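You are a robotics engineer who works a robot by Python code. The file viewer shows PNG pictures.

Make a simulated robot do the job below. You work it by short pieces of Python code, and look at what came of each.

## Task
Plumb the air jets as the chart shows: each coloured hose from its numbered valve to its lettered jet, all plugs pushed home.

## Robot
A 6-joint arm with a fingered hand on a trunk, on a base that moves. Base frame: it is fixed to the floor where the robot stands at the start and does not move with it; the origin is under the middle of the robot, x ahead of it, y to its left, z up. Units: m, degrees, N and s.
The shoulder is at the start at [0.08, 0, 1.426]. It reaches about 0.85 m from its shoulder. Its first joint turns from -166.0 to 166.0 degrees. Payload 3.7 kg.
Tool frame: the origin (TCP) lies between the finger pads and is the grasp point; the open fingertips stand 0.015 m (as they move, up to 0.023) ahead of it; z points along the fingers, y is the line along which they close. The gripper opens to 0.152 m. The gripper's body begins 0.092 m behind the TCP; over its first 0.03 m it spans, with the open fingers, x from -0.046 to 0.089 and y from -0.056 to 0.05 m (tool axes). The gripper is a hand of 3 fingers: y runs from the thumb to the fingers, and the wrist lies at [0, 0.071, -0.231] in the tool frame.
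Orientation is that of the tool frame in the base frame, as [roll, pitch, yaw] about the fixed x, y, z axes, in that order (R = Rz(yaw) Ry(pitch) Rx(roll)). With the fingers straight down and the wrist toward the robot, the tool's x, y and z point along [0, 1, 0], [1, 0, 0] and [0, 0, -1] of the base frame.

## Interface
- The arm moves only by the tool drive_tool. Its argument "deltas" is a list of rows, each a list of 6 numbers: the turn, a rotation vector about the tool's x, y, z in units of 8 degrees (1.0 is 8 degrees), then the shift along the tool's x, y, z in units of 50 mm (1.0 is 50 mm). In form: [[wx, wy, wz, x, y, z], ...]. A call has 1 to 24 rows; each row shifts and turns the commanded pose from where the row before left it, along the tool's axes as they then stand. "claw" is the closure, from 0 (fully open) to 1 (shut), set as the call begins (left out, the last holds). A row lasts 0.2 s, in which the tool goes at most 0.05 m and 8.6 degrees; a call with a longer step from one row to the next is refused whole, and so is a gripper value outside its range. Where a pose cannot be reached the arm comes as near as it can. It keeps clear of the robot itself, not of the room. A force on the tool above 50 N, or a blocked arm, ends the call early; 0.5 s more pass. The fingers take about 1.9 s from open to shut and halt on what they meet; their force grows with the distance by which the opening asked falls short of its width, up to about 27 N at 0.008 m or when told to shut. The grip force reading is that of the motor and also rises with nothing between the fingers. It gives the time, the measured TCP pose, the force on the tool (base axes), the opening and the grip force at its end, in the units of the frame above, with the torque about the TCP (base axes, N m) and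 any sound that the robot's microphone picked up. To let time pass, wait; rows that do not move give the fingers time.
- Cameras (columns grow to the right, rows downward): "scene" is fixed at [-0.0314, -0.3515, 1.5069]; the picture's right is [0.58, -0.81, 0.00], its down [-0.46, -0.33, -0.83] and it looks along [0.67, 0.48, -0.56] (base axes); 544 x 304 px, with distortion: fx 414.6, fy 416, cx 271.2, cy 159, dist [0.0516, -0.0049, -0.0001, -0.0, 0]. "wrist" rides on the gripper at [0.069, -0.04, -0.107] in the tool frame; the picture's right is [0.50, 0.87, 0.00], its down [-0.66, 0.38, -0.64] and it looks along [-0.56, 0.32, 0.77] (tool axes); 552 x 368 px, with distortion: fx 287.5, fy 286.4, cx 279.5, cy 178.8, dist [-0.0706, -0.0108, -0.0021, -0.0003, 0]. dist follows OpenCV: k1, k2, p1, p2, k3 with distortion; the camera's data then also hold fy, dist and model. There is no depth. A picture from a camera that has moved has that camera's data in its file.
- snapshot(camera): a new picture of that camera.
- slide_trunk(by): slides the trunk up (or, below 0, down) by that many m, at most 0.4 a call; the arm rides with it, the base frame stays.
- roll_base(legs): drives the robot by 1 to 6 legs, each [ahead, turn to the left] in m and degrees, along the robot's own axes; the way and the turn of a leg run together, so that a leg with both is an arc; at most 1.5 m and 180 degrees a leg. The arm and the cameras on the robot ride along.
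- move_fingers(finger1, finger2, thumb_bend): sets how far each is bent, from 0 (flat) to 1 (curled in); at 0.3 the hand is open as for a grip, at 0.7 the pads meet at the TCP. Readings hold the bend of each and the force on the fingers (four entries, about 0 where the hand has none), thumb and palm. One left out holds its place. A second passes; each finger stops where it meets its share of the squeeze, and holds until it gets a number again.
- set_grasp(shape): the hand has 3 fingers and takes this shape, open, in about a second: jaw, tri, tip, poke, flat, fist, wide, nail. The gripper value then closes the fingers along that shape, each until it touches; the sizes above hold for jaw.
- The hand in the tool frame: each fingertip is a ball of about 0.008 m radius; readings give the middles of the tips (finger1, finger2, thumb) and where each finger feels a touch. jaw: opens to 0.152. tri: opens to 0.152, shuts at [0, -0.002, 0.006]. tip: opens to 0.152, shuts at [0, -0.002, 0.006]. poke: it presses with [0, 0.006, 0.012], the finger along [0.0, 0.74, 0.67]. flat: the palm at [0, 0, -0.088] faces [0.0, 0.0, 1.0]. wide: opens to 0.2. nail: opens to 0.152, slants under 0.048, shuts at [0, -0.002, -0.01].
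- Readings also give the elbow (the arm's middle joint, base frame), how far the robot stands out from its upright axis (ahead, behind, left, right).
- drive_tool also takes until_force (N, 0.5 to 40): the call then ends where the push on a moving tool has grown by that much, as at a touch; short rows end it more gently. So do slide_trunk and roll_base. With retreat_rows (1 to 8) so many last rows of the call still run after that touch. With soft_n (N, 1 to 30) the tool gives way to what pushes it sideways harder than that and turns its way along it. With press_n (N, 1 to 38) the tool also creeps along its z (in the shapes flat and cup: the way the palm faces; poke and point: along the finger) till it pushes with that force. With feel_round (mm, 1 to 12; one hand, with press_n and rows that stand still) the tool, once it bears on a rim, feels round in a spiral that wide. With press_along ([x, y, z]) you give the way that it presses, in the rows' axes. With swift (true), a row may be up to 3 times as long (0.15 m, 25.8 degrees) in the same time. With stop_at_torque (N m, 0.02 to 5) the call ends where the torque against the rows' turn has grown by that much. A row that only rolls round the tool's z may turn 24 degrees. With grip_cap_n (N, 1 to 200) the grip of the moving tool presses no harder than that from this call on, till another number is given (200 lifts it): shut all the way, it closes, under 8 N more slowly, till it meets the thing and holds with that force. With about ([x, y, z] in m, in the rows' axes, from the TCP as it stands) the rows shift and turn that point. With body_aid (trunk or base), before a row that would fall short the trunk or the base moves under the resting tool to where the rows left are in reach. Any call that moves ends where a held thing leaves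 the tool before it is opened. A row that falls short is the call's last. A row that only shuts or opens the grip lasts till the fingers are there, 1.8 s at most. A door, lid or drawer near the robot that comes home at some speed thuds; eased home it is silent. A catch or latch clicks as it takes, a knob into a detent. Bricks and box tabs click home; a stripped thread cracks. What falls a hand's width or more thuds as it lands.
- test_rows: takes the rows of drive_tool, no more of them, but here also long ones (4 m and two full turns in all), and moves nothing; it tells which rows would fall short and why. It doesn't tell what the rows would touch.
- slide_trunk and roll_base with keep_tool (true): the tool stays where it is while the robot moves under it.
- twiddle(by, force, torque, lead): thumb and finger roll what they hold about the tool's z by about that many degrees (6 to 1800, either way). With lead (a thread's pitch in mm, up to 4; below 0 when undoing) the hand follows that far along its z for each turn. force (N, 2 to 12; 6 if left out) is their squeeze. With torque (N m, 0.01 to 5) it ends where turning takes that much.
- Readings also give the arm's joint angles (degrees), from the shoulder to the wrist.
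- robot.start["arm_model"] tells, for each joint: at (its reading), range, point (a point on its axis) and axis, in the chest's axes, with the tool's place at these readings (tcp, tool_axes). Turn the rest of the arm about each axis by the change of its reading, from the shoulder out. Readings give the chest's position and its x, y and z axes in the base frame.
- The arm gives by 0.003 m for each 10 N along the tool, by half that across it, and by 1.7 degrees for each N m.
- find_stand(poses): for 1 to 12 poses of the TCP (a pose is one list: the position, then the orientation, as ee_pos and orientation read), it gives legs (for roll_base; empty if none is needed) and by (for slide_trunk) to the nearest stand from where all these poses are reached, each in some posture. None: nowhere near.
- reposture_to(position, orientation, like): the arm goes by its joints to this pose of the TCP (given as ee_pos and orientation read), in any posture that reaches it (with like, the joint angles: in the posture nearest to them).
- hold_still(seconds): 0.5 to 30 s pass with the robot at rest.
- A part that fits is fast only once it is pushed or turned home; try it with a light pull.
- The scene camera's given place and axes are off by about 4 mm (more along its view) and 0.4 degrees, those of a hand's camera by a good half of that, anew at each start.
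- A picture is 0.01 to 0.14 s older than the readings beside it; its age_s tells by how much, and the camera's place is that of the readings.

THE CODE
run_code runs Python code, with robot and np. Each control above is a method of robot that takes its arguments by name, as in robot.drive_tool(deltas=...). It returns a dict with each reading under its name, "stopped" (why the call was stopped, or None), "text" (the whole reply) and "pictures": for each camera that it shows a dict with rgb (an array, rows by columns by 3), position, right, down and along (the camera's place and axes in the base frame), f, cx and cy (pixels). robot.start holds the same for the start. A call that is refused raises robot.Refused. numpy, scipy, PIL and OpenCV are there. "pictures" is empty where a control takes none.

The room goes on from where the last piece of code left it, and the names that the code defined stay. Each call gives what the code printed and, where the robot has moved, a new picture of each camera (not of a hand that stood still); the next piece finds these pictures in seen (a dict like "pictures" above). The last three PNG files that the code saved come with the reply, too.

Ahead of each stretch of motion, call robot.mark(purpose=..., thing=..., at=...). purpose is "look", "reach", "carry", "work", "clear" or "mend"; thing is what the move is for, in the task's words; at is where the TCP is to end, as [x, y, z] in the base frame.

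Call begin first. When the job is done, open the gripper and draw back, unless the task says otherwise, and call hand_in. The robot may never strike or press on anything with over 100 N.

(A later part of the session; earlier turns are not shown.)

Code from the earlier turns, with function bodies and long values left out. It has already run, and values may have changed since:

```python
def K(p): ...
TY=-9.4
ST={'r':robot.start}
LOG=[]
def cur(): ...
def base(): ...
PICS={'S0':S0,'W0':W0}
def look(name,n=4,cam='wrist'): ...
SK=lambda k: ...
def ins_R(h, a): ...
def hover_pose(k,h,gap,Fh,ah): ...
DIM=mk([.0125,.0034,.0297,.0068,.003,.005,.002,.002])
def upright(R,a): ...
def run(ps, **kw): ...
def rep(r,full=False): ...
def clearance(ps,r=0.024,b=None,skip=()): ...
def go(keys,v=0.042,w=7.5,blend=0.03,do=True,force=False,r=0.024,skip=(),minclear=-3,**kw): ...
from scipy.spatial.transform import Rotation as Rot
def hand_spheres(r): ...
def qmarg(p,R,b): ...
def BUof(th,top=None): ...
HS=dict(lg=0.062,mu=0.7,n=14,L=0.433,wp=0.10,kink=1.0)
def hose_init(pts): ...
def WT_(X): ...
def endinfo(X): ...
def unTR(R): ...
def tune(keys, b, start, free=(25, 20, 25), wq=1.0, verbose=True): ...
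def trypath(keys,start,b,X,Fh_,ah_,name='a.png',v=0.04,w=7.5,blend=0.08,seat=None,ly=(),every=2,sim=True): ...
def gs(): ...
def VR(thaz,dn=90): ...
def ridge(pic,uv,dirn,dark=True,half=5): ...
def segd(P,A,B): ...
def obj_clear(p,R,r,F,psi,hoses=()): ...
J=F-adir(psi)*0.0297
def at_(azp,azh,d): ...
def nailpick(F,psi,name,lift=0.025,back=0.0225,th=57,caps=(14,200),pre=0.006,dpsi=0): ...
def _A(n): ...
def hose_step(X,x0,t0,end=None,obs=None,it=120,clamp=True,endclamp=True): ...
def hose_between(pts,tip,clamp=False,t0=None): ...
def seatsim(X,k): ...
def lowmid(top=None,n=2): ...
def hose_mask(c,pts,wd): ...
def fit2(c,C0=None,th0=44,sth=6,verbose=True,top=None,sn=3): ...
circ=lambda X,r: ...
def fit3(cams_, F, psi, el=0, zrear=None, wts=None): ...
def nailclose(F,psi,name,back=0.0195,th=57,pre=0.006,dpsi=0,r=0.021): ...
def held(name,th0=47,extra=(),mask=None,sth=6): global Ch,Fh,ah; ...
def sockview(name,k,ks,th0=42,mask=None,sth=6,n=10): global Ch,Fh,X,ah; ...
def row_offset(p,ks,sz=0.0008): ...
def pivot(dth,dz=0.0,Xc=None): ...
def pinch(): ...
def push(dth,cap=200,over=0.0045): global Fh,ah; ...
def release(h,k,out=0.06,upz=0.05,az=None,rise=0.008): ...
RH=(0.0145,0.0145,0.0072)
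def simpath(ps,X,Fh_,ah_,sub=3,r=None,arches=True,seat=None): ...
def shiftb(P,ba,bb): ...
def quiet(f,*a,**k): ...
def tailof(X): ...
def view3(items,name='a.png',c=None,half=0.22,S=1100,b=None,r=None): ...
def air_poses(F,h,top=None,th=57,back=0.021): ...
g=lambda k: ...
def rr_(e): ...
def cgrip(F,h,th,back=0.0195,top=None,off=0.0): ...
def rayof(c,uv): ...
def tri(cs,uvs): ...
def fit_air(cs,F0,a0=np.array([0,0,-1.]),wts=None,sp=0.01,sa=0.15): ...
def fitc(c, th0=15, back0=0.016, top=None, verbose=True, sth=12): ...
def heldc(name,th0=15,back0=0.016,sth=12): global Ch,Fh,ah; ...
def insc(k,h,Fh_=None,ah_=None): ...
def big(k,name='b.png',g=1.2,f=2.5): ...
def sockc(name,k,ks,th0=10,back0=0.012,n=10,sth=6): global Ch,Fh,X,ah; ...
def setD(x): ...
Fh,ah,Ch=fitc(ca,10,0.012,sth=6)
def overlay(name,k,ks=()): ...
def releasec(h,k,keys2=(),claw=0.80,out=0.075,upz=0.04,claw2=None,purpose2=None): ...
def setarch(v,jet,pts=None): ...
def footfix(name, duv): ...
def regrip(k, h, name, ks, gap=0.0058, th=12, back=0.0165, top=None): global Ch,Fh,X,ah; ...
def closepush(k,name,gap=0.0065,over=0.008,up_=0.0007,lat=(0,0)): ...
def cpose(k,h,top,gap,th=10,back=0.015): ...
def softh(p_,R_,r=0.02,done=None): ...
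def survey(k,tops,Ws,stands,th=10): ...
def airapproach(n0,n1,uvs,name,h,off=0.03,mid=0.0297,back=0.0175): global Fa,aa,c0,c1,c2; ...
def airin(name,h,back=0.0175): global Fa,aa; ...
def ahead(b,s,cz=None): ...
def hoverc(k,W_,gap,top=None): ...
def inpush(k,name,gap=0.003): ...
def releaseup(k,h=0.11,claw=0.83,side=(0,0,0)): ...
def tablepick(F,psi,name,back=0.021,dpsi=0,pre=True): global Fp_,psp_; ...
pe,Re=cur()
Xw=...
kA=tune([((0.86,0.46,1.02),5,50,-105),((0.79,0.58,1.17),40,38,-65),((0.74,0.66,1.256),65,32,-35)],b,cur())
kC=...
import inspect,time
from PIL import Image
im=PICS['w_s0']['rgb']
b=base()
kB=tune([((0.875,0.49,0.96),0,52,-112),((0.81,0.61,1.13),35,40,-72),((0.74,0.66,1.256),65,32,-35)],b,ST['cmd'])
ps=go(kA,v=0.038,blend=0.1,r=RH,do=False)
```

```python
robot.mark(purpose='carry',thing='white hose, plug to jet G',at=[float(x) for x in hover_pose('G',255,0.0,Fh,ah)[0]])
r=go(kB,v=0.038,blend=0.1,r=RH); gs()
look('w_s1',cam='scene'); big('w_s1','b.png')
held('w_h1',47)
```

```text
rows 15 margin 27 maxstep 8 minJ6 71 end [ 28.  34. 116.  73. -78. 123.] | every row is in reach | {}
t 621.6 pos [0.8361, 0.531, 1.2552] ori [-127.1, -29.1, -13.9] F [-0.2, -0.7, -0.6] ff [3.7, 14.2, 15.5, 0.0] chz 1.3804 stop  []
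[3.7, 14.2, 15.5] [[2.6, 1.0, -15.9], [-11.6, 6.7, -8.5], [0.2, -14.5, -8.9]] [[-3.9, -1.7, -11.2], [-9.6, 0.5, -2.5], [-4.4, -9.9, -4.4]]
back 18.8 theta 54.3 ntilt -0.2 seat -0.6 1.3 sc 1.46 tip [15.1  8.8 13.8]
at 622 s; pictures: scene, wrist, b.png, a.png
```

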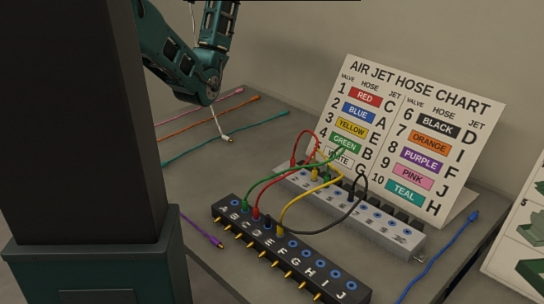

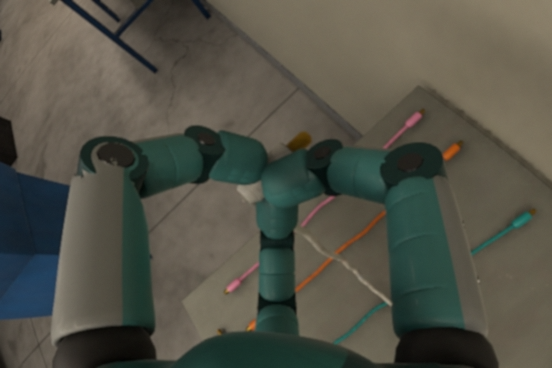

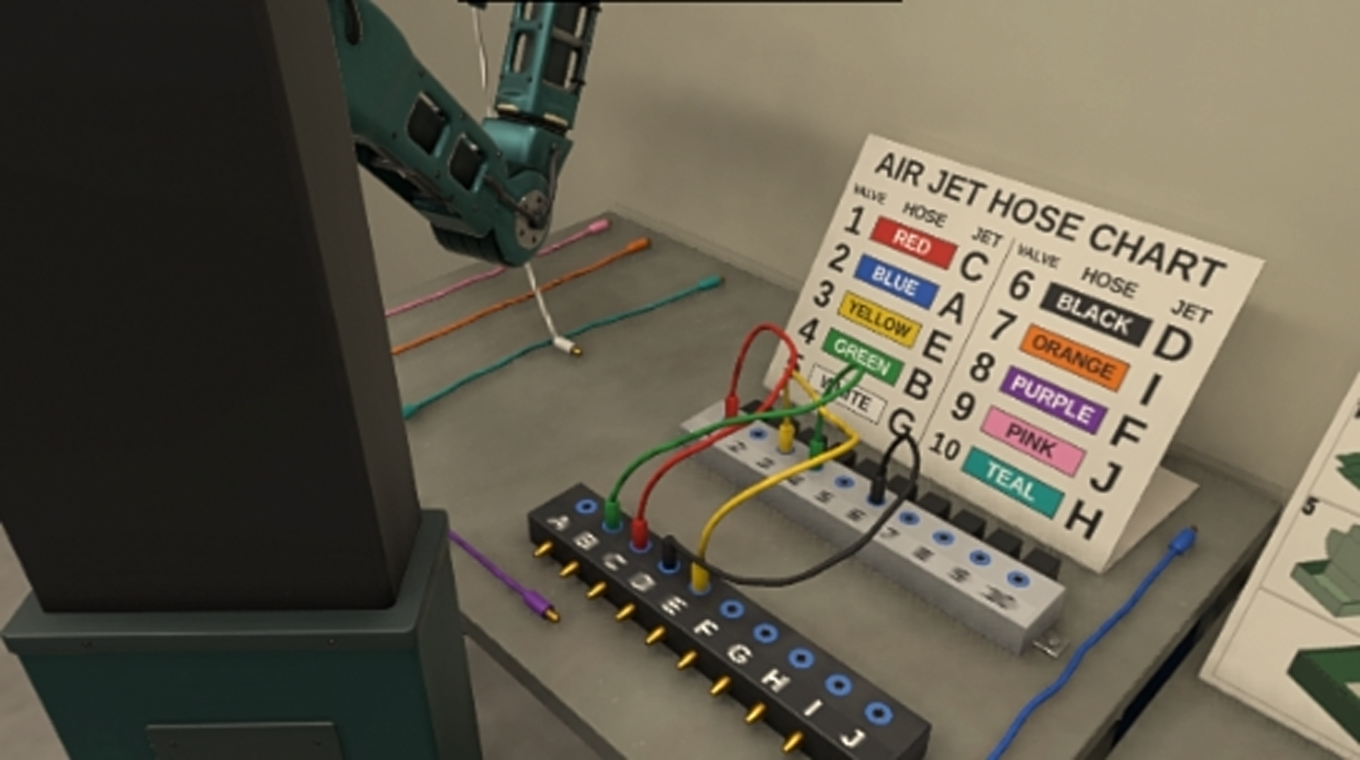

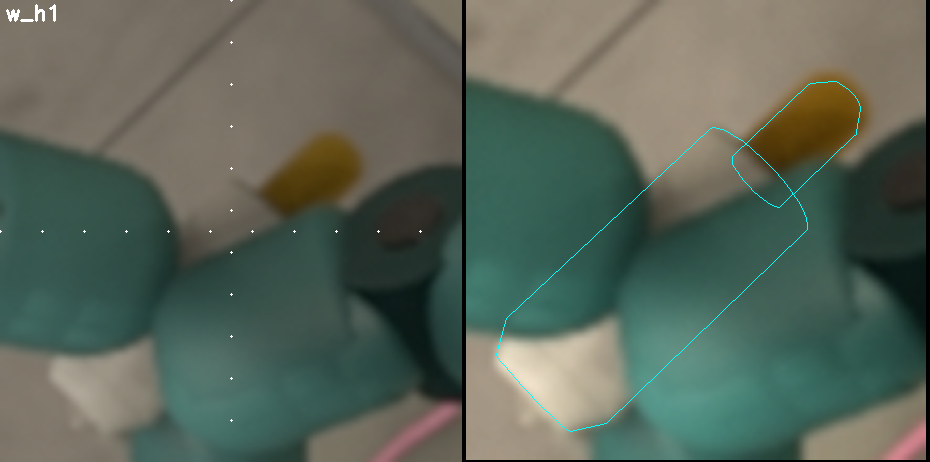

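```python
r=robot.slide_trunk(by=0.094); rep(r); ST['cmd']=cur()
r=robot.roll_base(legs=[[-0.37,0]]); rep(r); ST['cmd']=cur(); gs(); print(base(), WT_(cur()[0]))
look('w_s2',cam='scene'); big('w_s2','b.png')
held('w_h2',54)
```

```text
t 623.8 pos [0.8366, 0.5307, 1.3475] ori [-127.5, -29.1, -13.7] F [-0.3, 0.8, -0.8] ff [2.6, 14.6, 16.1, 0.1] chz 1.4759 stop  []
t 626.6 pos [0.5411, 0.313, 1.3505] ori [-127.2, -29.2, -14.2] F [-0.2, -0.2, 0.3] ff [2.5, 14.6, 16.1, 0.0] chz 1.4737 stop  []
[2.5, 14.6, 16.1] [[2.6, 1.0, -15.9], [-11.6, 6.7, -8.5], [0.2, -14.5, -8.9]] [[-4.2, -1.3, -11.4], [-10.0, 0.7, -2.4], [-3.6, -9.7, -4.4]]
(0.0054, 0.0064, np.float64(35.89468112116461), 1.4737) [0.4827 0.3972 1.3505]
back 18.5 theta 55.4 ntilt 0.1 seat -0.4 1.4 sc 1.53 tip [15.6  8.7 13.1]
at 627 s; pictures: scene, wrist, b.png, a.png
```

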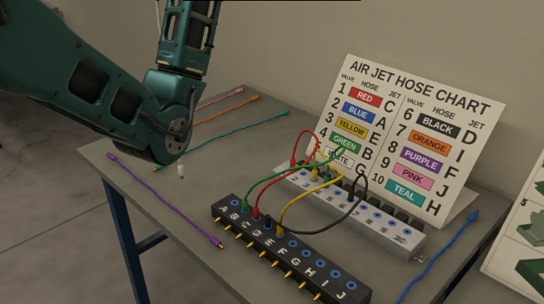

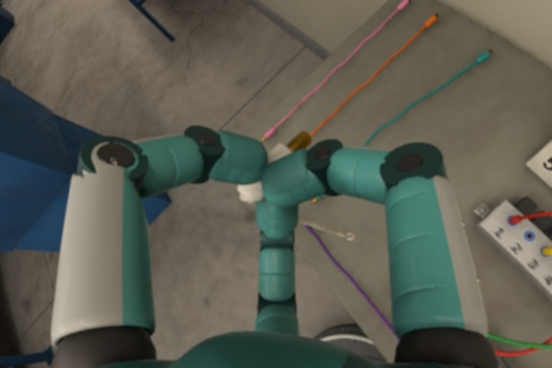

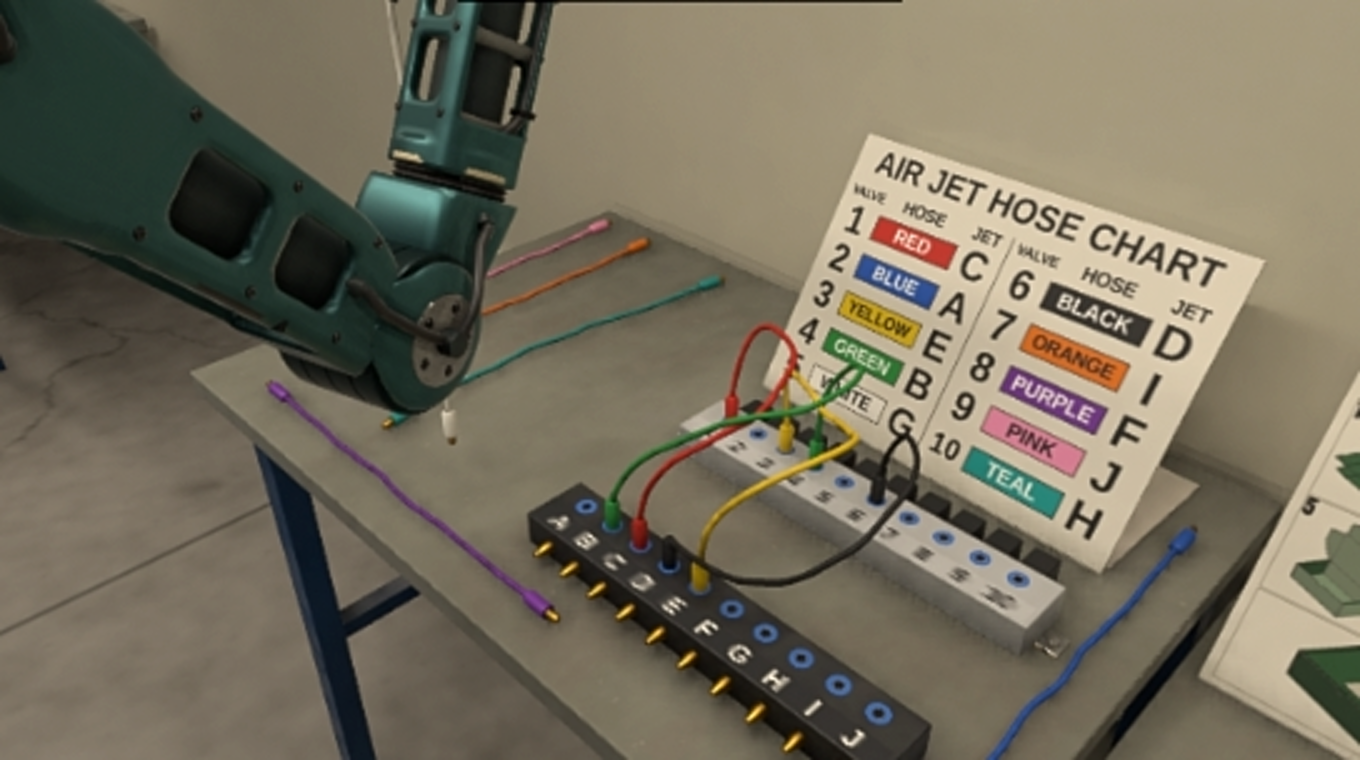

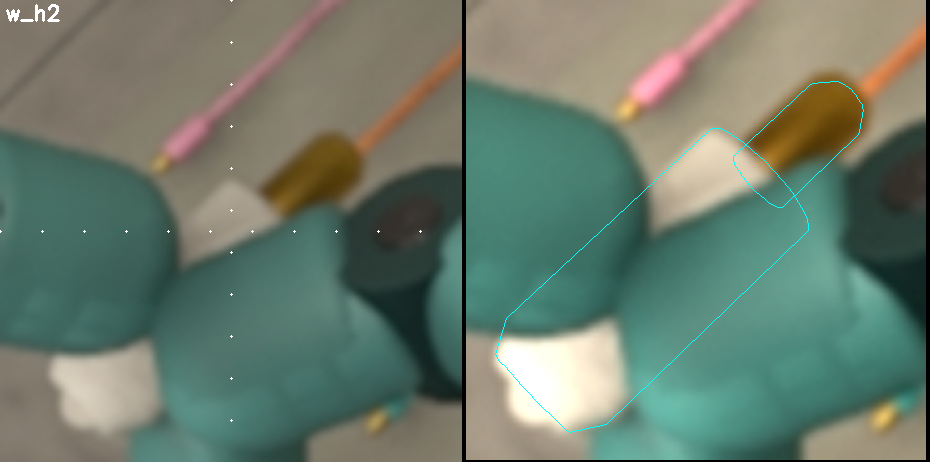

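```python
b=base()
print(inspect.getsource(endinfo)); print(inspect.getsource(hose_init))
for h in (225,240,255,270):
    P=[hover_pose('G',h,g,Fh,ah) for g in (0.02,0.0,-0.0125)]
    print(h,[round(qmarg(p,R,b)[0]) for p,R in P],np.round(qmarg(*P[1],b)[1]),clearance(P[-1:],RH,b),softh(*P[-1]),np.round(unTR(P[0][1])))
    Q=cgrip(SK('G')+[0,0,0.0058],h,12,0.0165)[:2]; print('   regrip',round(qmarg(*Q,b)[0]),clearance([Q],0.02,b),softh(*Q))
pe,Re=cur(); J=WT_(pe+Re@(Fh-ah*0.0297)); Xw=hose_init([J,J-[0,0,0.48]]); HS['stiff']=False
kC=tune([((0.36,0.30,1.35),84,29,-22),((0.31,0.16,1.27),82,27,-2),((0.34,0.04,1.10),70,38,23),((0.45,0.0,0.99),72,42,48)],b,ST['cmd'])+[hover_pose('G',255,0.02,Fh,ah)]
ps,Xs=trypath(kC,ST['cmd'],b,Xw,Fh,ah,blend=0.08)
```

```text
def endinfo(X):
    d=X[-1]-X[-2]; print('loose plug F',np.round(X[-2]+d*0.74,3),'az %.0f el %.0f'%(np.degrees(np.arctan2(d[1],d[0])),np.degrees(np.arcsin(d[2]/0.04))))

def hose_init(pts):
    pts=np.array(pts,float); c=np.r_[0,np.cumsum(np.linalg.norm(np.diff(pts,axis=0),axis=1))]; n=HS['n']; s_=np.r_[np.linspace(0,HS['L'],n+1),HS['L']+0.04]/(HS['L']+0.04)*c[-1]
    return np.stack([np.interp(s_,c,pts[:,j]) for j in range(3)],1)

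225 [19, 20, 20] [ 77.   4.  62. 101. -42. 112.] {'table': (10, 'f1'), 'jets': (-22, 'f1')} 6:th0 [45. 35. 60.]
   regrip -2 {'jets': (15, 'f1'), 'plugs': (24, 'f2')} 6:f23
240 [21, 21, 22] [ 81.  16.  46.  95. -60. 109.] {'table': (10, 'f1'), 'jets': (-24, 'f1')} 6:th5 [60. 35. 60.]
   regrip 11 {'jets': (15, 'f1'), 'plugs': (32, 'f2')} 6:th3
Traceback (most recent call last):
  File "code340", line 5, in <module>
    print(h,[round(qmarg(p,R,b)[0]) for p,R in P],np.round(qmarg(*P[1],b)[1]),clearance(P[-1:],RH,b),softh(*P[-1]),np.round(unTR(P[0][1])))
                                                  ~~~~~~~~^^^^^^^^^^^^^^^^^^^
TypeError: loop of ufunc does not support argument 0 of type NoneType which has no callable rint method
at 627 s; pictures: none, as the robot has not moved
```

```python
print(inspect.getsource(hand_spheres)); print(RH); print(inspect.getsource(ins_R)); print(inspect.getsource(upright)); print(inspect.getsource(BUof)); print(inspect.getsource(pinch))
def hovt(k,h,gap,tilt=0):
    NH_=BUof(57)[1]; ax=np.cross(ah,[0,0,1.]); ax=NH_*np.sign(ax@NH_); a2=Rot.from_rotvec(ax*np.radians(tilt)).apply(ah)
    R=ins_R(h+TY,a2); return SK(k)+[0,0,gap]-R@(Fh+ah*DIM['lb']),R
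for h in (180,195,210,225,240,250):
  for tl in (0,8,14):
    P=[hovt('G',h,g,tl) for g in (0.02,0.0,-0.003)]; q=qmarg(*P[1],b)[1]
    print(h,tl,[round(qmarg(p,R,b)[0]) for p,R in P],None if q is None else np.round(q),clearance(P[-1:],RH,b),softh(*P[-1]))
  Q=cgrip(SK('G')+[0,0,0.0058],h,12,0.0165)[:2]; print('   regrip',round(qmarg(*Q,b)[0]),clearance([Q],0.02,b),softh(*Q))
```

```text
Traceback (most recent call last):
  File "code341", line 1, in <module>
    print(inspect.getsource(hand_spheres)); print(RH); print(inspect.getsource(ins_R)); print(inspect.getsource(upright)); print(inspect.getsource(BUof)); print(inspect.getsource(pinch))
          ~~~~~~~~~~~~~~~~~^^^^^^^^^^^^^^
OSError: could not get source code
at 627 s; pictures: none, as the robot has not moved
```

```python
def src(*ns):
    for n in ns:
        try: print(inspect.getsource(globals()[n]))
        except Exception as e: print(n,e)
print(RH); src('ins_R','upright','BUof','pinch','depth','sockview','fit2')
def hovt(k,h,gap,tilt=0):
    NH_=BUof(57)[1]; ax=np.cross(ah,[0,0,1.]); ax=NH_*np.sign(ax@NH_); a2=Rot.from_rotvec(ax*np.radians(tilt)).apply(ah)
    R=ins_R(h+TY,a2); return SK(k)+[0,0,gap]-R@(Fh+ah*DIM['lb']),R
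for h in (180,195,210,225,240,250):
  for tl in (0,8,14):
    P=[hovt('G',h,g,tl) for g in (0.02,0.0,-0.003)]; q=qmarg(*P[1],b)[1]
    print(h,tl,[round(qmarg(p,R,b)[0]) for p,R in P],None if q is None else np.round(q),clearance(P[-1:],RH,b),softh(*P[-1]))
  Q=cgrip(SK('G')+[0,0,0.0058],h,12,0.0165)[:2]; print('   regrip',round(qmarg(*Q,b)[0]),clearance([Q],0.02,b),softh(*Q))
```

```text
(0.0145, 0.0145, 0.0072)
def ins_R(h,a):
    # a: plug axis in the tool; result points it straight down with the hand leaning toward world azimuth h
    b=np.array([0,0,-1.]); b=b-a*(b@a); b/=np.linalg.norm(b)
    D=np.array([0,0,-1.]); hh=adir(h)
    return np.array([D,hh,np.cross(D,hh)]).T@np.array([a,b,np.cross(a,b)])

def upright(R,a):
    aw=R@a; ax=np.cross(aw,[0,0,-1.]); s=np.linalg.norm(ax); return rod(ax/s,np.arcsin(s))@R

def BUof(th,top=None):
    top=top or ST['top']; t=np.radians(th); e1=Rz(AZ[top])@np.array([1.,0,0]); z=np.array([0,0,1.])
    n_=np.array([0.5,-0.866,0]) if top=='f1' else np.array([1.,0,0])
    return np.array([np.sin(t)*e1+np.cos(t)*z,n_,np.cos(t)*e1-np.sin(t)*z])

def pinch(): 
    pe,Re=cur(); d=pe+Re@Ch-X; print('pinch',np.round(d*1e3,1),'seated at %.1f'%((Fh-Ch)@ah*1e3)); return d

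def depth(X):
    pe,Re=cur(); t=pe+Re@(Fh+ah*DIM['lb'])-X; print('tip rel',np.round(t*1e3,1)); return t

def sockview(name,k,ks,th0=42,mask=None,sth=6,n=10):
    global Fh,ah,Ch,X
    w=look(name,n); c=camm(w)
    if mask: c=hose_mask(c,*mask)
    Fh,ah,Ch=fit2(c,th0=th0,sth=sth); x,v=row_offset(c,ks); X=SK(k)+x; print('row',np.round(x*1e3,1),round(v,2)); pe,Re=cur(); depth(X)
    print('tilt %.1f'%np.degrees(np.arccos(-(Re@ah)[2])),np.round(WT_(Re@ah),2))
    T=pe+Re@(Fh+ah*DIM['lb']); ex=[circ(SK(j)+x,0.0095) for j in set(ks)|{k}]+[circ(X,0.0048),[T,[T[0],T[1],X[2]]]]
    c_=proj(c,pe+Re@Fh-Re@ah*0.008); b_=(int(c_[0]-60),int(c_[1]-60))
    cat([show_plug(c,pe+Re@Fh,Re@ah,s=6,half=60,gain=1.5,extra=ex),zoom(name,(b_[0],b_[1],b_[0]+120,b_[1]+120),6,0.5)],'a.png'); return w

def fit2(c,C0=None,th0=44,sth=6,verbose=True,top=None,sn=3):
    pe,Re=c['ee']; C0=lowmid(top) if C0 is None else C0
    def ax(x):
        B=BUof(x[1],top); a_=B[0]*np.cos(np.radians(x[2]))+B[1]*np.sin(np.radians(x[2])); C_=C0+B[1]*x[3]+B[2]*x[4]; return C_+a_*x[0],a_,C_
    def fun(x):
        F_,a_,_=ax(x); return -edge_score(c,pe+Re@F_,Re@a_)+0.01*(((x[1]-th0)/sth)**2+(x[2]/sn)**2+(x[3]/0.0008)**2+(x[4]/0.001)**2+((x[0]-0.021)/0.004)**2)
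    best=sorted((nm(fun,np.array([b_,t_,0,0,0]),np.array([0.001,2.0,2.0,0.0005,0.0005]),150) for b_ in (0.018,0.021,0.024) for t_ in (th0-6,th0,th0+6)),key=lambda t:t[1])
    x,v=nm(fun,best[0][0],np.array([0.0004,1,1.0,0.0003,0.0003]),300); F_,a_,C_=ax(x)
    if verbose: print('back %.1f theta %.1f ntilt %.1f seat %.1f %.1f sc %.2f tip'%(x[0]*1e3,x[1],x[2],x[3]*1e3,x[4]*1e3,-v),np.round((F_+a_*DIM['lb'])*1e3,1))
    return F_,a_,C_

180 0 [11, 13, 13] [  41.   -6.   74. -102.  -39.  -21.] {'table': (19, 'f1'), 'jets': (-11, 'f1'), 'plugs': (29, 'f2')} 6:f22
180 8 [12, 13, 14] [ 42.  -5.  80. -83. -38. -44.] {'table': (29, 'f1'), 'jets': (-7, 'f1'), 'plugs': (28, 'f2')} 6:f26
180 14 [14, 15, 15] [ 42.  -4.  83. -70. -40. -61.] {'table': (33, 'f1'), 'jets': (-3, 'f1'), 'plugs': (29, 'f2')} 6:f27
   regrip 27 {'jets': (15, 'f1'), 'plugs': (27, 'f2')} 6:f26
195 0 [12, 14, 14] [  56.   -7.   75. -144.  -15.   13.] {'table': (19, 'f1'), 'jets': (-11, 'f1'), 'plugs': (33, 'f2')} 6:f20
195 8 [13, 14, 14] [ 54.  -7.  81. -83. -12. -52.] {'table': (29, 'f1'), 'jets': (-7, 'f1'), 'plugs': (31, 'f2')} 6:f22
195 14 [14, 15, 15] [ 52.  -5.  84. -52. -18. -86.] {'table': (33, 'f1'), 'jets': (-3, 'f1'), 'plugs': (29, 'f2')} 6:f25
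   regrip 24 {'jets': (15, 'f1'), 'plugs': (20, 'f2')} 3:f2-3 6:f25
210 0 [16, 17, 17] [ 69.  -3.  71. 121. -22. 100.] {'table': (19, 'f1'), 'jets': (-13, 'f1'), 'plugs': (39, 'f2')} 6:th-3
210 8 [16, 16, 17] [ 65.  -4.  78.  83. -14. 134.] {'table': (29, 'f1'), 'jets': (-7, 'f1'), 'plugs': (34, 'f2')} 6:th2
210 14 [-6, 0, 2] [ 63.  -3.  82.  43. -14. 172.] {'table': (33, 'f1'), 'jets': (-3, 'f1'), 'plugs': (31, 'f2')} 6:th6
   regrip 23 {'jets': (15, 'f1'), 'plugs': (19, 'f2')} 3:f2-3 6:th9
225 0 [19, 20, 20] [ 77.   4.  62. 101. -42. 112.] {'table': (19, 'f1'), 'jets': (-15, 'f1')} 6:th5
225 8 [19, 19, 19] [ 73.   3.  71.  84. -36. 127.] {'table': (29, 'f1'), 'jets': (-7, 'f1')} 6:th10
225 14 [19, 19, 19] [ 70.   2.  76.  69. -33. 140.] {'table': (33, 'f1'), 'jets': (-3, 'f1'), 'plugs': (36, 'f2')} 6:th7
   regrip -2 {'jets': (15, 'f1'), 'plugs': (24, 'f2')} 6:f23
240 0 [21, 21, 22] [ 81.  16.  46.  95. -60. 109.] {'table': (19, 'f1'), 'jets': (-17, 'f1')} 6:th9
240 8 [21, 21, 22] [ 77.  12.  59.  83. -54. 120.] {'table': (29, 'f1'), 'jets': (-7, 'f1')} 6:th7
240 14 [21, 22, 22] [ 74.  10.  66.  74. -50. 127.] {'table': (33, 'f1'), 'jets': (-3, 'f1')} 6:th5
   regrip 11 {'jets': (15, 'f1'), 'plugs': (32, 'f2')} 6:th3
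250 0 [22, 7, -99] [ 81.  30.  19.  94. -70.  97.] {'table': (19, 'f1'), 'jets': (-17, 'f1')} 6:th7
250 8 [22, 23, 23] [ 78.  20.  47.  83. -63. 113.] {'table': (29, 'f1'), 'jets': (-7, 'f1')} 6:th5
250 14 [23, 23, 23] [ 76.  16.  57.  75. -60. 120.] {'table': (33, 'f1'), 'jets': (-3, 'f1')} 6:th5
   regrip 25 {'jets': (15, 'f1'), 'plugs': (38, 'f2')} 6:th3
at 627 s; pictures: none, as the robot has not moved
```

```python
RH=(0.004,0.0145,0.0145)
N_,C_,Rr_=hand_spheres(RH); T_=Fh+ah*DIM['lb']; B_=BUof(55)
for n,c,r_ in zip(N_,C_,Rr_):
    if n in('f1','f2','th'): print(n,np.round(c*1e3,1),round(r_*1e3,1),'along beyond tip %.1f'%(((c-T_)@ah+r_)*1e3),'perp',np.round(((c-T_)@B_[1:].T)*1e3,1))
for h in (195,225,240,250,260):
  for tl in (0,8,14,20):
    P=[hovt('G',h,g,tl) for g in (0.02,0.0,-0.003)]; q=qmarg(*P[1],b)[1]
    print(h,tl,[round(qmarg(p,R,b)[0]) for p,R in P],None if q is None else np.round(q),clearance(P[-1:],RH,b),softh(*P[-1]))
print(DIM); print(len(LOG)); print(LOG[-1] if LOG else None)
```

```text
f1 [  3.5   2.  -10.5] 9.0 along beyond tip -15.8 perp [-0.2 11.4]
f1 [  9.8   5.6 -12.3] 9.2 along beyond tip -10.7 perp [-0.2 17. ]
f1 [ 16.    9.3 -14.1] 9.3 along beyond tip -5.6 perp [-0.2 22.7]
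f1 [ 22.5  13.  -16. ] 9.5 along beyond tip -0.4 perp [-0.2 28.5]
f1 [ 30.3  17.5 -24.4] 10.0 along beyond tip 2.7 perp [-0.2 40.6]
f1 [ 38.1  22.  -32.8] 10.5 along beyond tip 5.8 perp [-0.2 52.6]
f1 [ 46.1  26.6 -41.5] 11.0 along beyond tip 9.0 perp [-0.2 65. ]
f1 [ 43.4  25.1 -57.5] 11.7 along beyond tip -1.9 perp [-0.2 76.4]
f1 [ 40.8  23.6 -73.5] 12.3 along beyond tip -12.8 perp [-0.2 87.7]
f2 [-12.6   7.2 -10.5] 9.0 along beyond tip -25.1 perp [-12.8   4.9]
f2 [-18.8  10.9 -12.3] 9.2 along beyond tip -29.0 perp [-19.1   4.3]
f2 [-25.1  14.5 -14.1] 9.3 along beyond tip -32.9 perp [-25.4   3.8]
f2 [-31.6  18.2 -16. ] 9.5 along beyond tip -36.8 perp [-31.8   3.1]
f2 [-38.   22.  -24.4] 10.0 along beyond tip -44.2 perp [-38.3   7.9]
f2 [-44.5  25.7 -32.8] 10.5 along beyond tip -51.6 perp [-44.7  12.7]
f2 [-51.1  29.5 -41.5] 11.0 along beyond tip -59.1 perp [-51.3  17.6]
f2 [-46.8  27.  -57.5] 11.7 along beyond tip -65.5 perp [-47.   32.1]
f2 [-42.5  24.5 -73.5] 12.3 along beyond tip -71.9 perp [-42.7  46.6]
th [  0.  -14.5 -10.5] 9.0 along beyond tip -25.1 perp [12.3  4.9]
th [  0.  -21.8 -12.3] 9.2 along beyond tip -28.9 perp [18.6  4.3]
th [  0.  -29.  -14.1] 9.3 along beyond tip -32.7 perp [24.9  3.8]
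th [  0.  -36.5 -16. ] 9.5 along beyond tip -36.7 perp [31.4  3.1]
th [  0.  -43.9 -24.4] 10.0 along beyond tip -44.0 perp [37.8  7.9]
th [  0.  -51.3 -32.8] 10.5 along beyond tip -51.4 perp [44.2 12.7]
th [  0.  -59.  -41.5] 11.0 along beyond tip -58.9 perp [50.8 17.6]
th [  0.  -54.  -57.5] 11.7 along beyond tip -65.3 perp [46.6 32.1]
th [  0.  -49.1 -73.5] 12.3 along beyond tip -71.7 perp [42.3 46.6]
195 0 [12, 14, 14] [  56.   -7.   75. -144.  -15.   13.] {'table': (24, 'f1'), 'jets': (-6, 'f1'), 'plugs': (33, 'f2')} 6:f20
195 8 [13, 14, 14] [ 54.  -7.  81. -83. -12. -52.] {'table': (33, 'f1'), 'jets': (0, 'f1'), 'plugs': (31, 'f2')} 6:f22
195 14 [14, 15, 15] [ 52.  -5.  84. -52. -18. -86.] {'table': (40, 'f1'), 'jets': (4, 'f1'), 'plugs': (29, 'f2')} 6:f25
195 20 [15, 16, 16] [  51.   -3.   86.  -40.  -26. -101.] {'jets': (7, 'f1'), 'plugs': (27, 'f2')} 6:f26
225 0 [19, 20, 20] [ 77.   4.  62. 101. -42. 112.] {'table': (24, 'f1'), 'jets': (-9, 'f1')} 6:th5
225 8 [19, 19, 19] [ 73.   3.  71.  84. -36. 127.] {'table': (33, 'f1'), 'jets': (-3, 'f1')} 6:th10
225 14 [19, 19, 19] [ 70.   2.  76.  69. -33. 140.] {'table': (40, 'f1'), 'jets': (4, 'f1'), 'plugs': (36, 'f2')} 6:th7
225 20 [12, 19, 20] [ 67.   2.  80.  52. -32. 153.] {'jets': (7, 'f1'), 'plugs': (32, 'f2')} 6:th6
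240 0 [21, 21, 22] [ 81.  16.  46.  95. -60. 109.] {'table': (24, 'f1'), 'jets': (-12, 'f1')} 6:th9
240 8 [21, 21, 22] [ 77.  12.  59.  83. -54. 120.] {'table': (33, 'f1'), 'jets': (-3, 'f1')} 6:th7
240 14 [21, 22, 22] [ 74.  10.  66.  74. -50. 127.] {'table': (40, 'f1'), 'jets': (4, 'f1')} 6:th5
240 20 [21, 22, 22] [ 71.   9.  72.  63. -48. 135.] {'jets': (7, 'f1'), 'plugs': (38, 'f2')} 6:th3
250 0 [22, 7, -99] [ 81.  30.  19.  94. -70.  97.] {'table': (24, 'f1'), 'jets': (-12, 'f1')} 6:th7
250 8 [22, 23, 23] [ 78.  20.  47.  83. -63. 113.] {'table': (33, 'f1'), 'jets': (-3, 'f1')} 6:th5
250 14 [23, 23, 23] [ 76.  16.  57.  75. -60. 120.] {'table': (40, 'f1'), 'jets': (4, 'f1')} 6:th5
250 20 [23, 23, 23] [ 73.  14.  64.  66. -57. 127.] {'jets': (7, 'f1')} 6:th4
260 0 [-99, -99, -99] None {'table': (24, 'f1'), 'jets': (-12, 'f1')} 6:th6
260 8 [29, 12, 5] [ 78.  32.  24.  83. -71. 101.] {'table': (33, 'f1'), 'jets': (-3, 'f1')} 6:th5
260 14 [24, 25, 25] [ 76.  24.  44.  75. -68. 112.] {'table': (40, 'f1'), 'jets': (4, 'f1')} 6:th6
260 20 [25, 25, 25] [ 74.  20.  54.  68. -66. 119.] {'jets': (7, 'f1')} 6:th3
{'lb': 0.0125, 'rb': 0.0034, 'L': 0.0297, 'R': 0.0068, 'ch': 0.003, 'rr': 0.005, 'tc': 0.002, 'rt': 0.002}
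326
{'stopped': None, 'text': 'time_s: 626.6\nee_pos: [0.5411, 0.313, 1.3505]\norientation: [-127.2, -29.2, -14.2]\nforce: [-0.2, -0.2, 0.3]\nwrist_torque: [0.04, 0.02, 0.0]\ngrip_width: 0.0064\nfinger_force: 12.6\nshape: nail\nbend: [0.79, 0.72, 0.6]\nfinger forces: [2.5, 14.6, 0.0, 0.1, 16.1, 0.0]\nfingertips: [[0.0026, 0.001, -0.0159], [-0.0116, 0.0067, -0.0085], [0.0002, -0.0145, -0.0089]]\ntouch: [[-0.0042, -0.0013, -0.0114], [-0.01, 0.0007, -0.0024], [-0.0036, -0.0097, -0.0044]]\njoint angles: [28.2, 34.1, 0.0, 116.3, 73.1, -78.0, 122.6]\nelbow: [0.2879, 0.0847, 1.2129]\ntrunk travel left (down, up): [-0.835, 0.005]\nrobot x, y, heading: [0.0069, 0.0087, 35.9]\nstands out: [0.624, 0.268, 0.304, 0.304]\nchest position: [0.0054, 0.0064, 1.4737]\nchest axes: [[0.8101, 0.5863, 0.0012], [-0.5863, 0.8101, 0.0], [-0.001, -0.0008, 1.0]]', 'time_s': 626.6, 'ee_pos': [0.5411, 0.313, 1.3505], 'orientation': [-127.2, -29.2, -14.2], 'force': [-0.2, -0.2, 0.3], 'wrist_torque': [0.04, 0.02, 0.0], 'grip_width': 0.0064, 'finger_force': 12.6, 'shape': 'nail', 'bend': [0.79, 0.72, 0.6], 'finger forces': [2.5, 14.6, 0.0, 0.1, 16.1, 0.0], 'fingertips': [[0.0026, 0.001, -0.0159], [-0.0116, 0.0067, -0.0085], [0.0002, -0.0145, -0.0089]], 'touch': [[-0.0042, -0.0013, -0.0114], [-0.01, 0.0007, -0.0024], [-0.0036, -0.0097, -0.0044]], 'joint angles': [28.2, 34.1, 0.0, 116.3, 73.1, -78.0, 122.6], 'elbow': [0.2879, 0.0847, 1.2129], 'trunk travel left (down, up)': [-0.835, 0.005], 'robot x, y, heading': [0.0069, 0.0087, 35.9], 'stands out': [0.624, 0.268, 0.304, 0.304], 'chest position': [0.0054, 0.0064, 1.4737], 'chest axes': [[0.8101, 0.5863, 0.0012], [-0.5863, 0.8101, 0.0], [-0.001, -0.0008, 1.0]]}
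at 627 s; pictures: none, as the robot has not moved
```

```python
pe,Re=cur(); J=WT_(pe+Re@(Fh-ah*0.0297)); Xw=hose_init([J,J-[0,0,0.48]]); HS['stiff']=False
pG=hovt('G',250,0.02,12); print(np.round(unTR(pG[1])),np.round(WT_(pG[0]),3))
kC=tune([((0.37,0.30,1.35),84,29,-22),((0.315,0.16,1.27),82,27,-2),((0.335,0.04,1.10),70,38,23),((0.44,0.01,0.985),70,45,48)],b,ST['cmd'])+[pG]
ps,Xs=trypath(kC,ST['cmd'],b,Xw,Fh,ah,blend=0.08)
```

```text
[70. 47. 60.] [0.498 0.023 0.917]
(0.37, 0.3, 1.35) [ 85.  29. -22.] 16
(0.315, 0.16, 1.27) [85. 26. -3.] 16
(0.335, 0.04, 1.1) [62. 38. 29.] 16
(0.44, 0.01, 0.985) [70. 45. 48.] 19
rows 22 margin 13 maxstep 10 minJ6 62 end [ 77.  15.  62.  74. -62. 125.]
marg [30, 27, 23, 19, 18, 14, 13, 13, 16, 17, 15, 14, 13, 13, 15, 18, 18, 18, 18, 19, 20, 21, 22]
soft [-100, -100, -100, -100, -100, -100, -100, -100, -100, -100, -100, -100, -100, -100, -100, -100, -100, -100, -100, -85, -56, -18, -5]
{'jets': (24, 'f1')}
loose plug F [0.3   0.038 0.552] az 180 el -90
at 627 s; pictures: a.png
```

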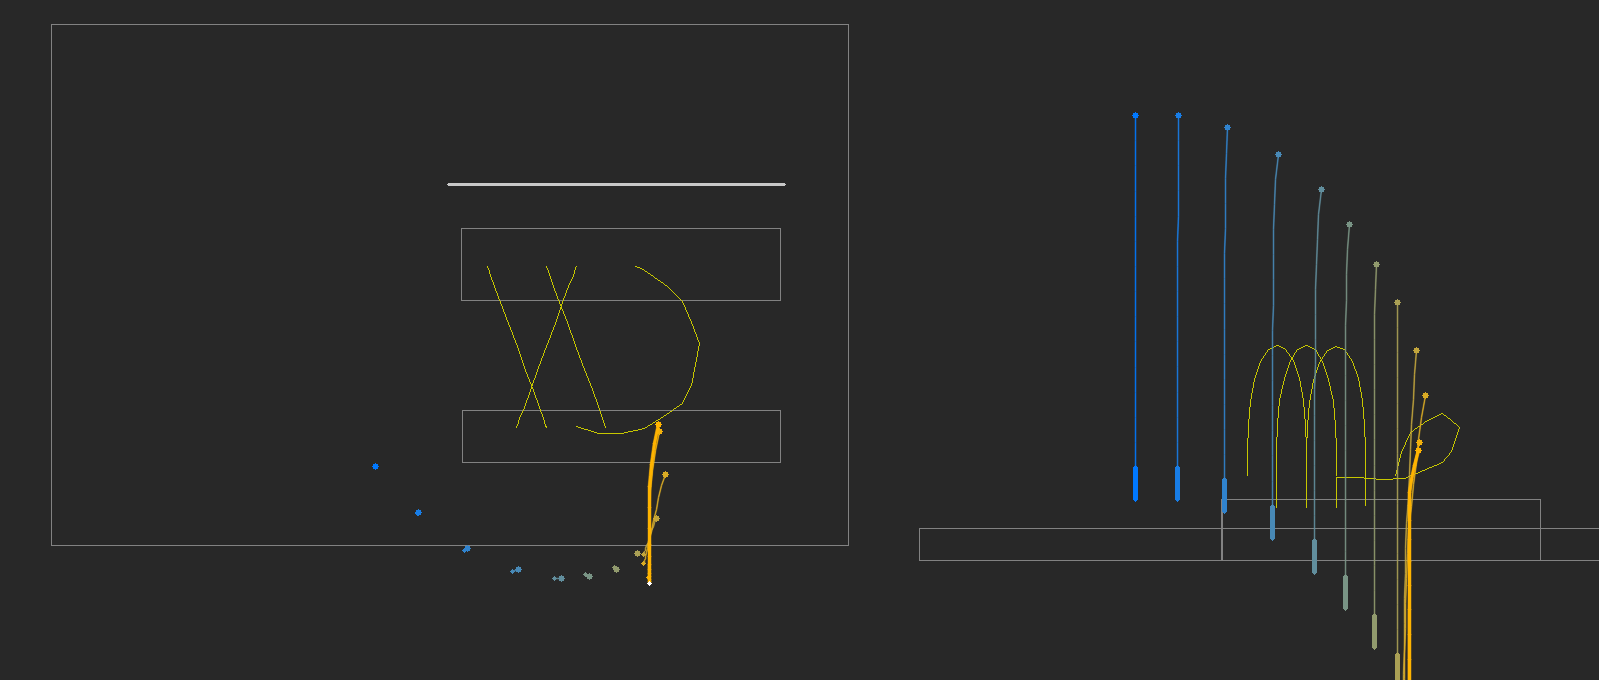

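```python
r=run(ps); gs()
look('w_s3',cam='scene'); big('w_s3','b.png')
sockview('wG0','G',['F','G','H'],th0=55)
```

```text
t 632.9 pos [0.4958, -0.0604, 0.9161] ori [-155.1, 36.6, -81.3] F [-0.6, -0.7, -0.6] ff [2.6, 17.8, 18.8, 0.0] chz 1.4749 stop  []
[2.6, 17.8, 18.8] [[-3.6, -1.7, -19.4], [-11.6, 6.8, -6.8], [-0.2, -13.0, -7.8]] [[-7.6, -5.7, -13.5], [-9.1, 1.4, -5.5], [-3.1, -8.9, -5.3]]
back 19.2 theta 64.8 ntilt -2.8 seat 0.8 -0.5 sc 1.56 tip [18.1 11.1  8.6]
row [ 0.1 -0.3  0.1] 1.34
tip rel [-2.5 -5.6 19.7]
tilt 21.8 [-0.18 -0.33 -0.93]
at 633 s; pictures: scene, wrist, b.png, a.png
```

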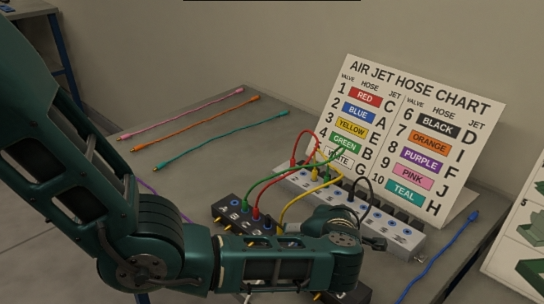

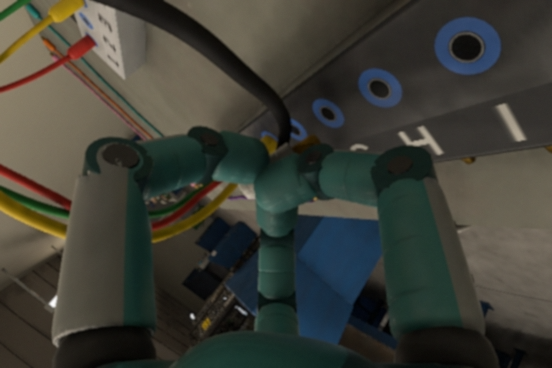

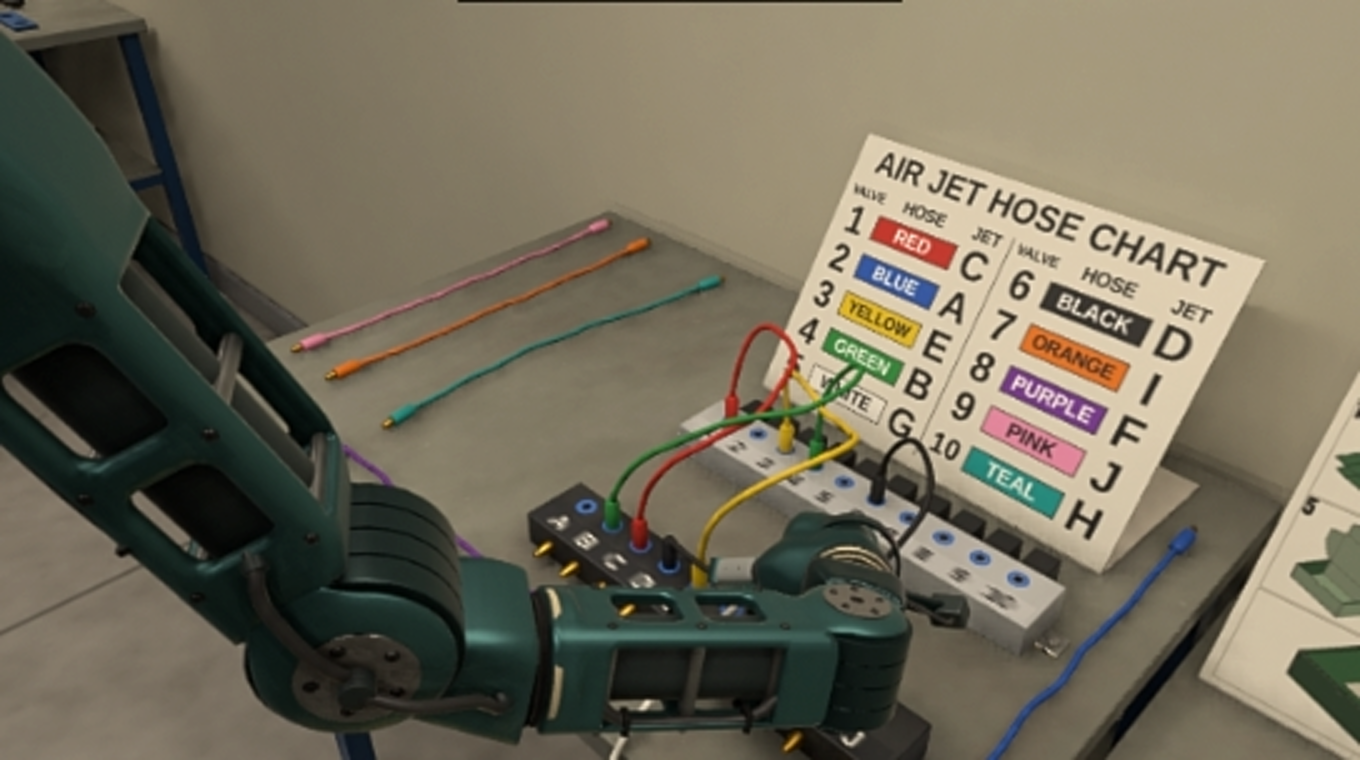

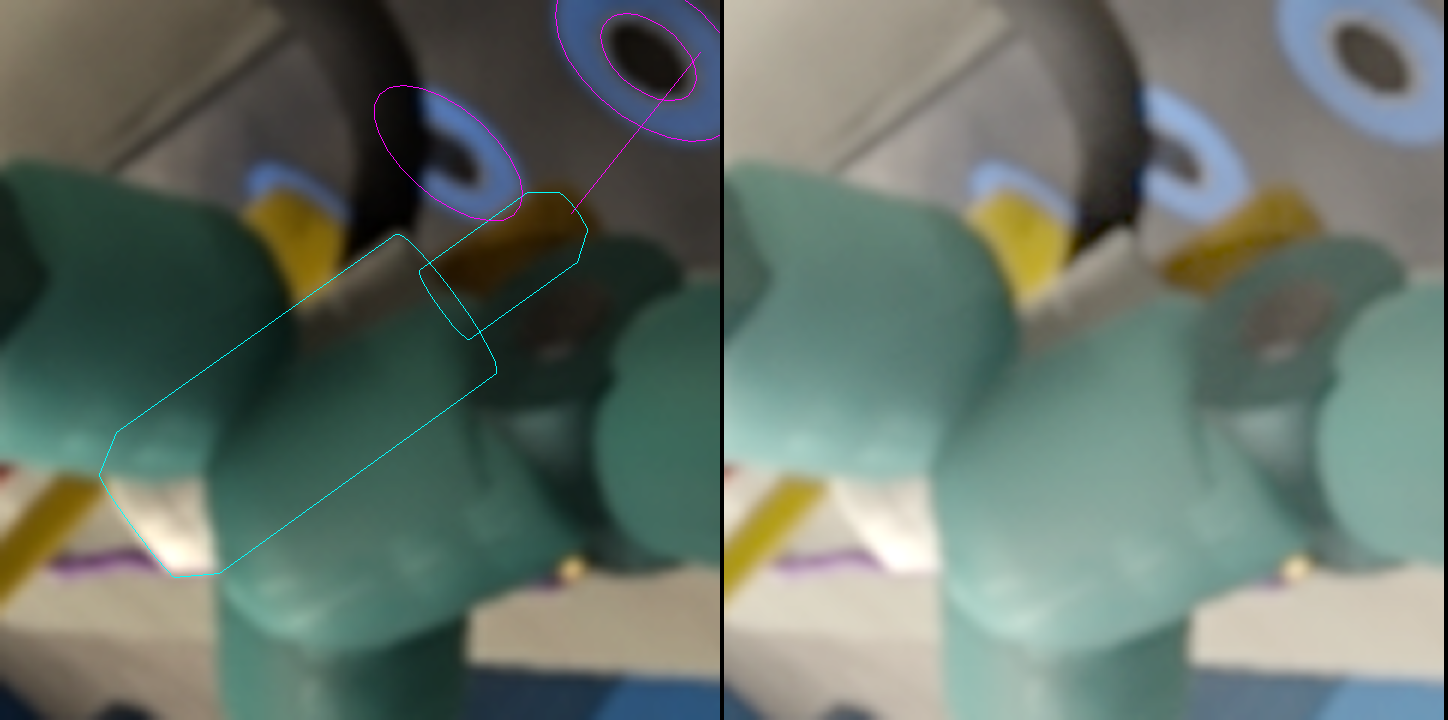

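```python
RH=(-0.003,0.0135,0.013)
N_,C_,Rr_=hand_spheres(RH); T_=Fh+ah*DIM['lb']; B_=BUof(65)
for n,c,r_ in zip(N_,C_,Rr_):
    if n in('f1',): print(n,np.round(c*1e3,1),round(r_*1e3,1),'along beyond tip %.1f'%(((c-T_)@ah+r_)*1e3),'perp',np.round(((c-T_)@B_[1:].T)*1e3,1))
for h in (240,250):
  for tl in (10,14,18,22):
    P=[hovt('G',h,g,tl) for g in (0.02,0.0,-0.003)]; q=qmarg(*P[1],b)[1]
    print(h,tl,[round(qmarg(p,R,b)[0]) for p,R in P],None if q is None else np.round(q),clearance(P[-1:],RH,b),softh(*P[-1]))
print(np.round(Ch*1e3,1)); print(LOG[-1]['bend'])
big('wG0','b.png',g=1.3,f=3)
```

```text
f1 [ -2.6  -1.5 -10.5] 9.0 along beyond tip -21.1 perp [0.5 7. ]
f1 [  3.7   2.1 -12.3] 9.2 along beyond tip -15.1 perp [ 0.5 11.7]
f1 [ 10.    5.8 -14.1] 9.3 along beyond tip -9.1 perp [ 0.5 16.4]
f1 [ 16.5   9.5 -16. ] 9.5 along beyond tip -3.0 perp [ 0.5 21.3]
f1 [ 25.1  14.5 -24.4] 10.0 along beyond tip 3.0 perp [ 0.5 33.2]
f1 [ 33.8  19.5 -32.8] 10.5 along beyond tip 8.9 perp [ 0.5 45. ]
f1 [ 42.7  24.7 -41.5] 11.0 along beyond tip 15.1 perp [ 0.5 57.2]
f1 [ 41.2  23.8 -57.5] 11.7 along beyond tip 7.4 perp [ 0.5 71. ]
f1 [ 39.7  22.9 -73.5] 12.3 along beyond tip -0.4 perp [ 0.5 84.8]
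240 10 [21, 22, 22] [ 80.  16.  45.  96. -61. 105.] {'table': (28, 'f1'), 'jets': (-8, 'f1')} 6:th8
240 14 [21, 22, 22] [ 78.  14.  52.  91. -58. 110.] {'table': (32, 'f1'), 'jets': (-4, 'f1')} 6:th5
240 18 [21, 22, 22] [ 77.  12.  58.  85. -55. 115.] {'table': (36, 'f1'), 'jets': (0, 'f1')} 6:th5
240 22 [21, 22, 22] [ 75.  11.  63.  79. -53. 120.] {'table': (40, 'f1'), 'jets': (4, 'f1'), 'plugs': (40, 'f2')} 6:th5
250 10 [23, -99, -99] None {'table': (28, 'f1'), 'jets': (-8, 'f1')} 6:th6
250 14 [23, 24, 22] [ 79.  24.  36.  89. -67. 103.] {'table': (32, 'f1'), 'jets': (-4, 'f1')} 6:th7
250 18 [23, 23, 24] [ 78.  20.  46.  84. -65. 109.] {'table': (36, 'f1'), 'jets': (0, 'f1')} 6:th6
250 22 [23, 23, 24] [ 76.  18.  52.  79. -63. 113.] {'table': (40, 'f1'), 'jets': (4, 'f1')} 6:th4
[-5.9 -4.6 -4.9]
[0.82, 0.72, 0.6]
at 633 s; pictures: b.png
```

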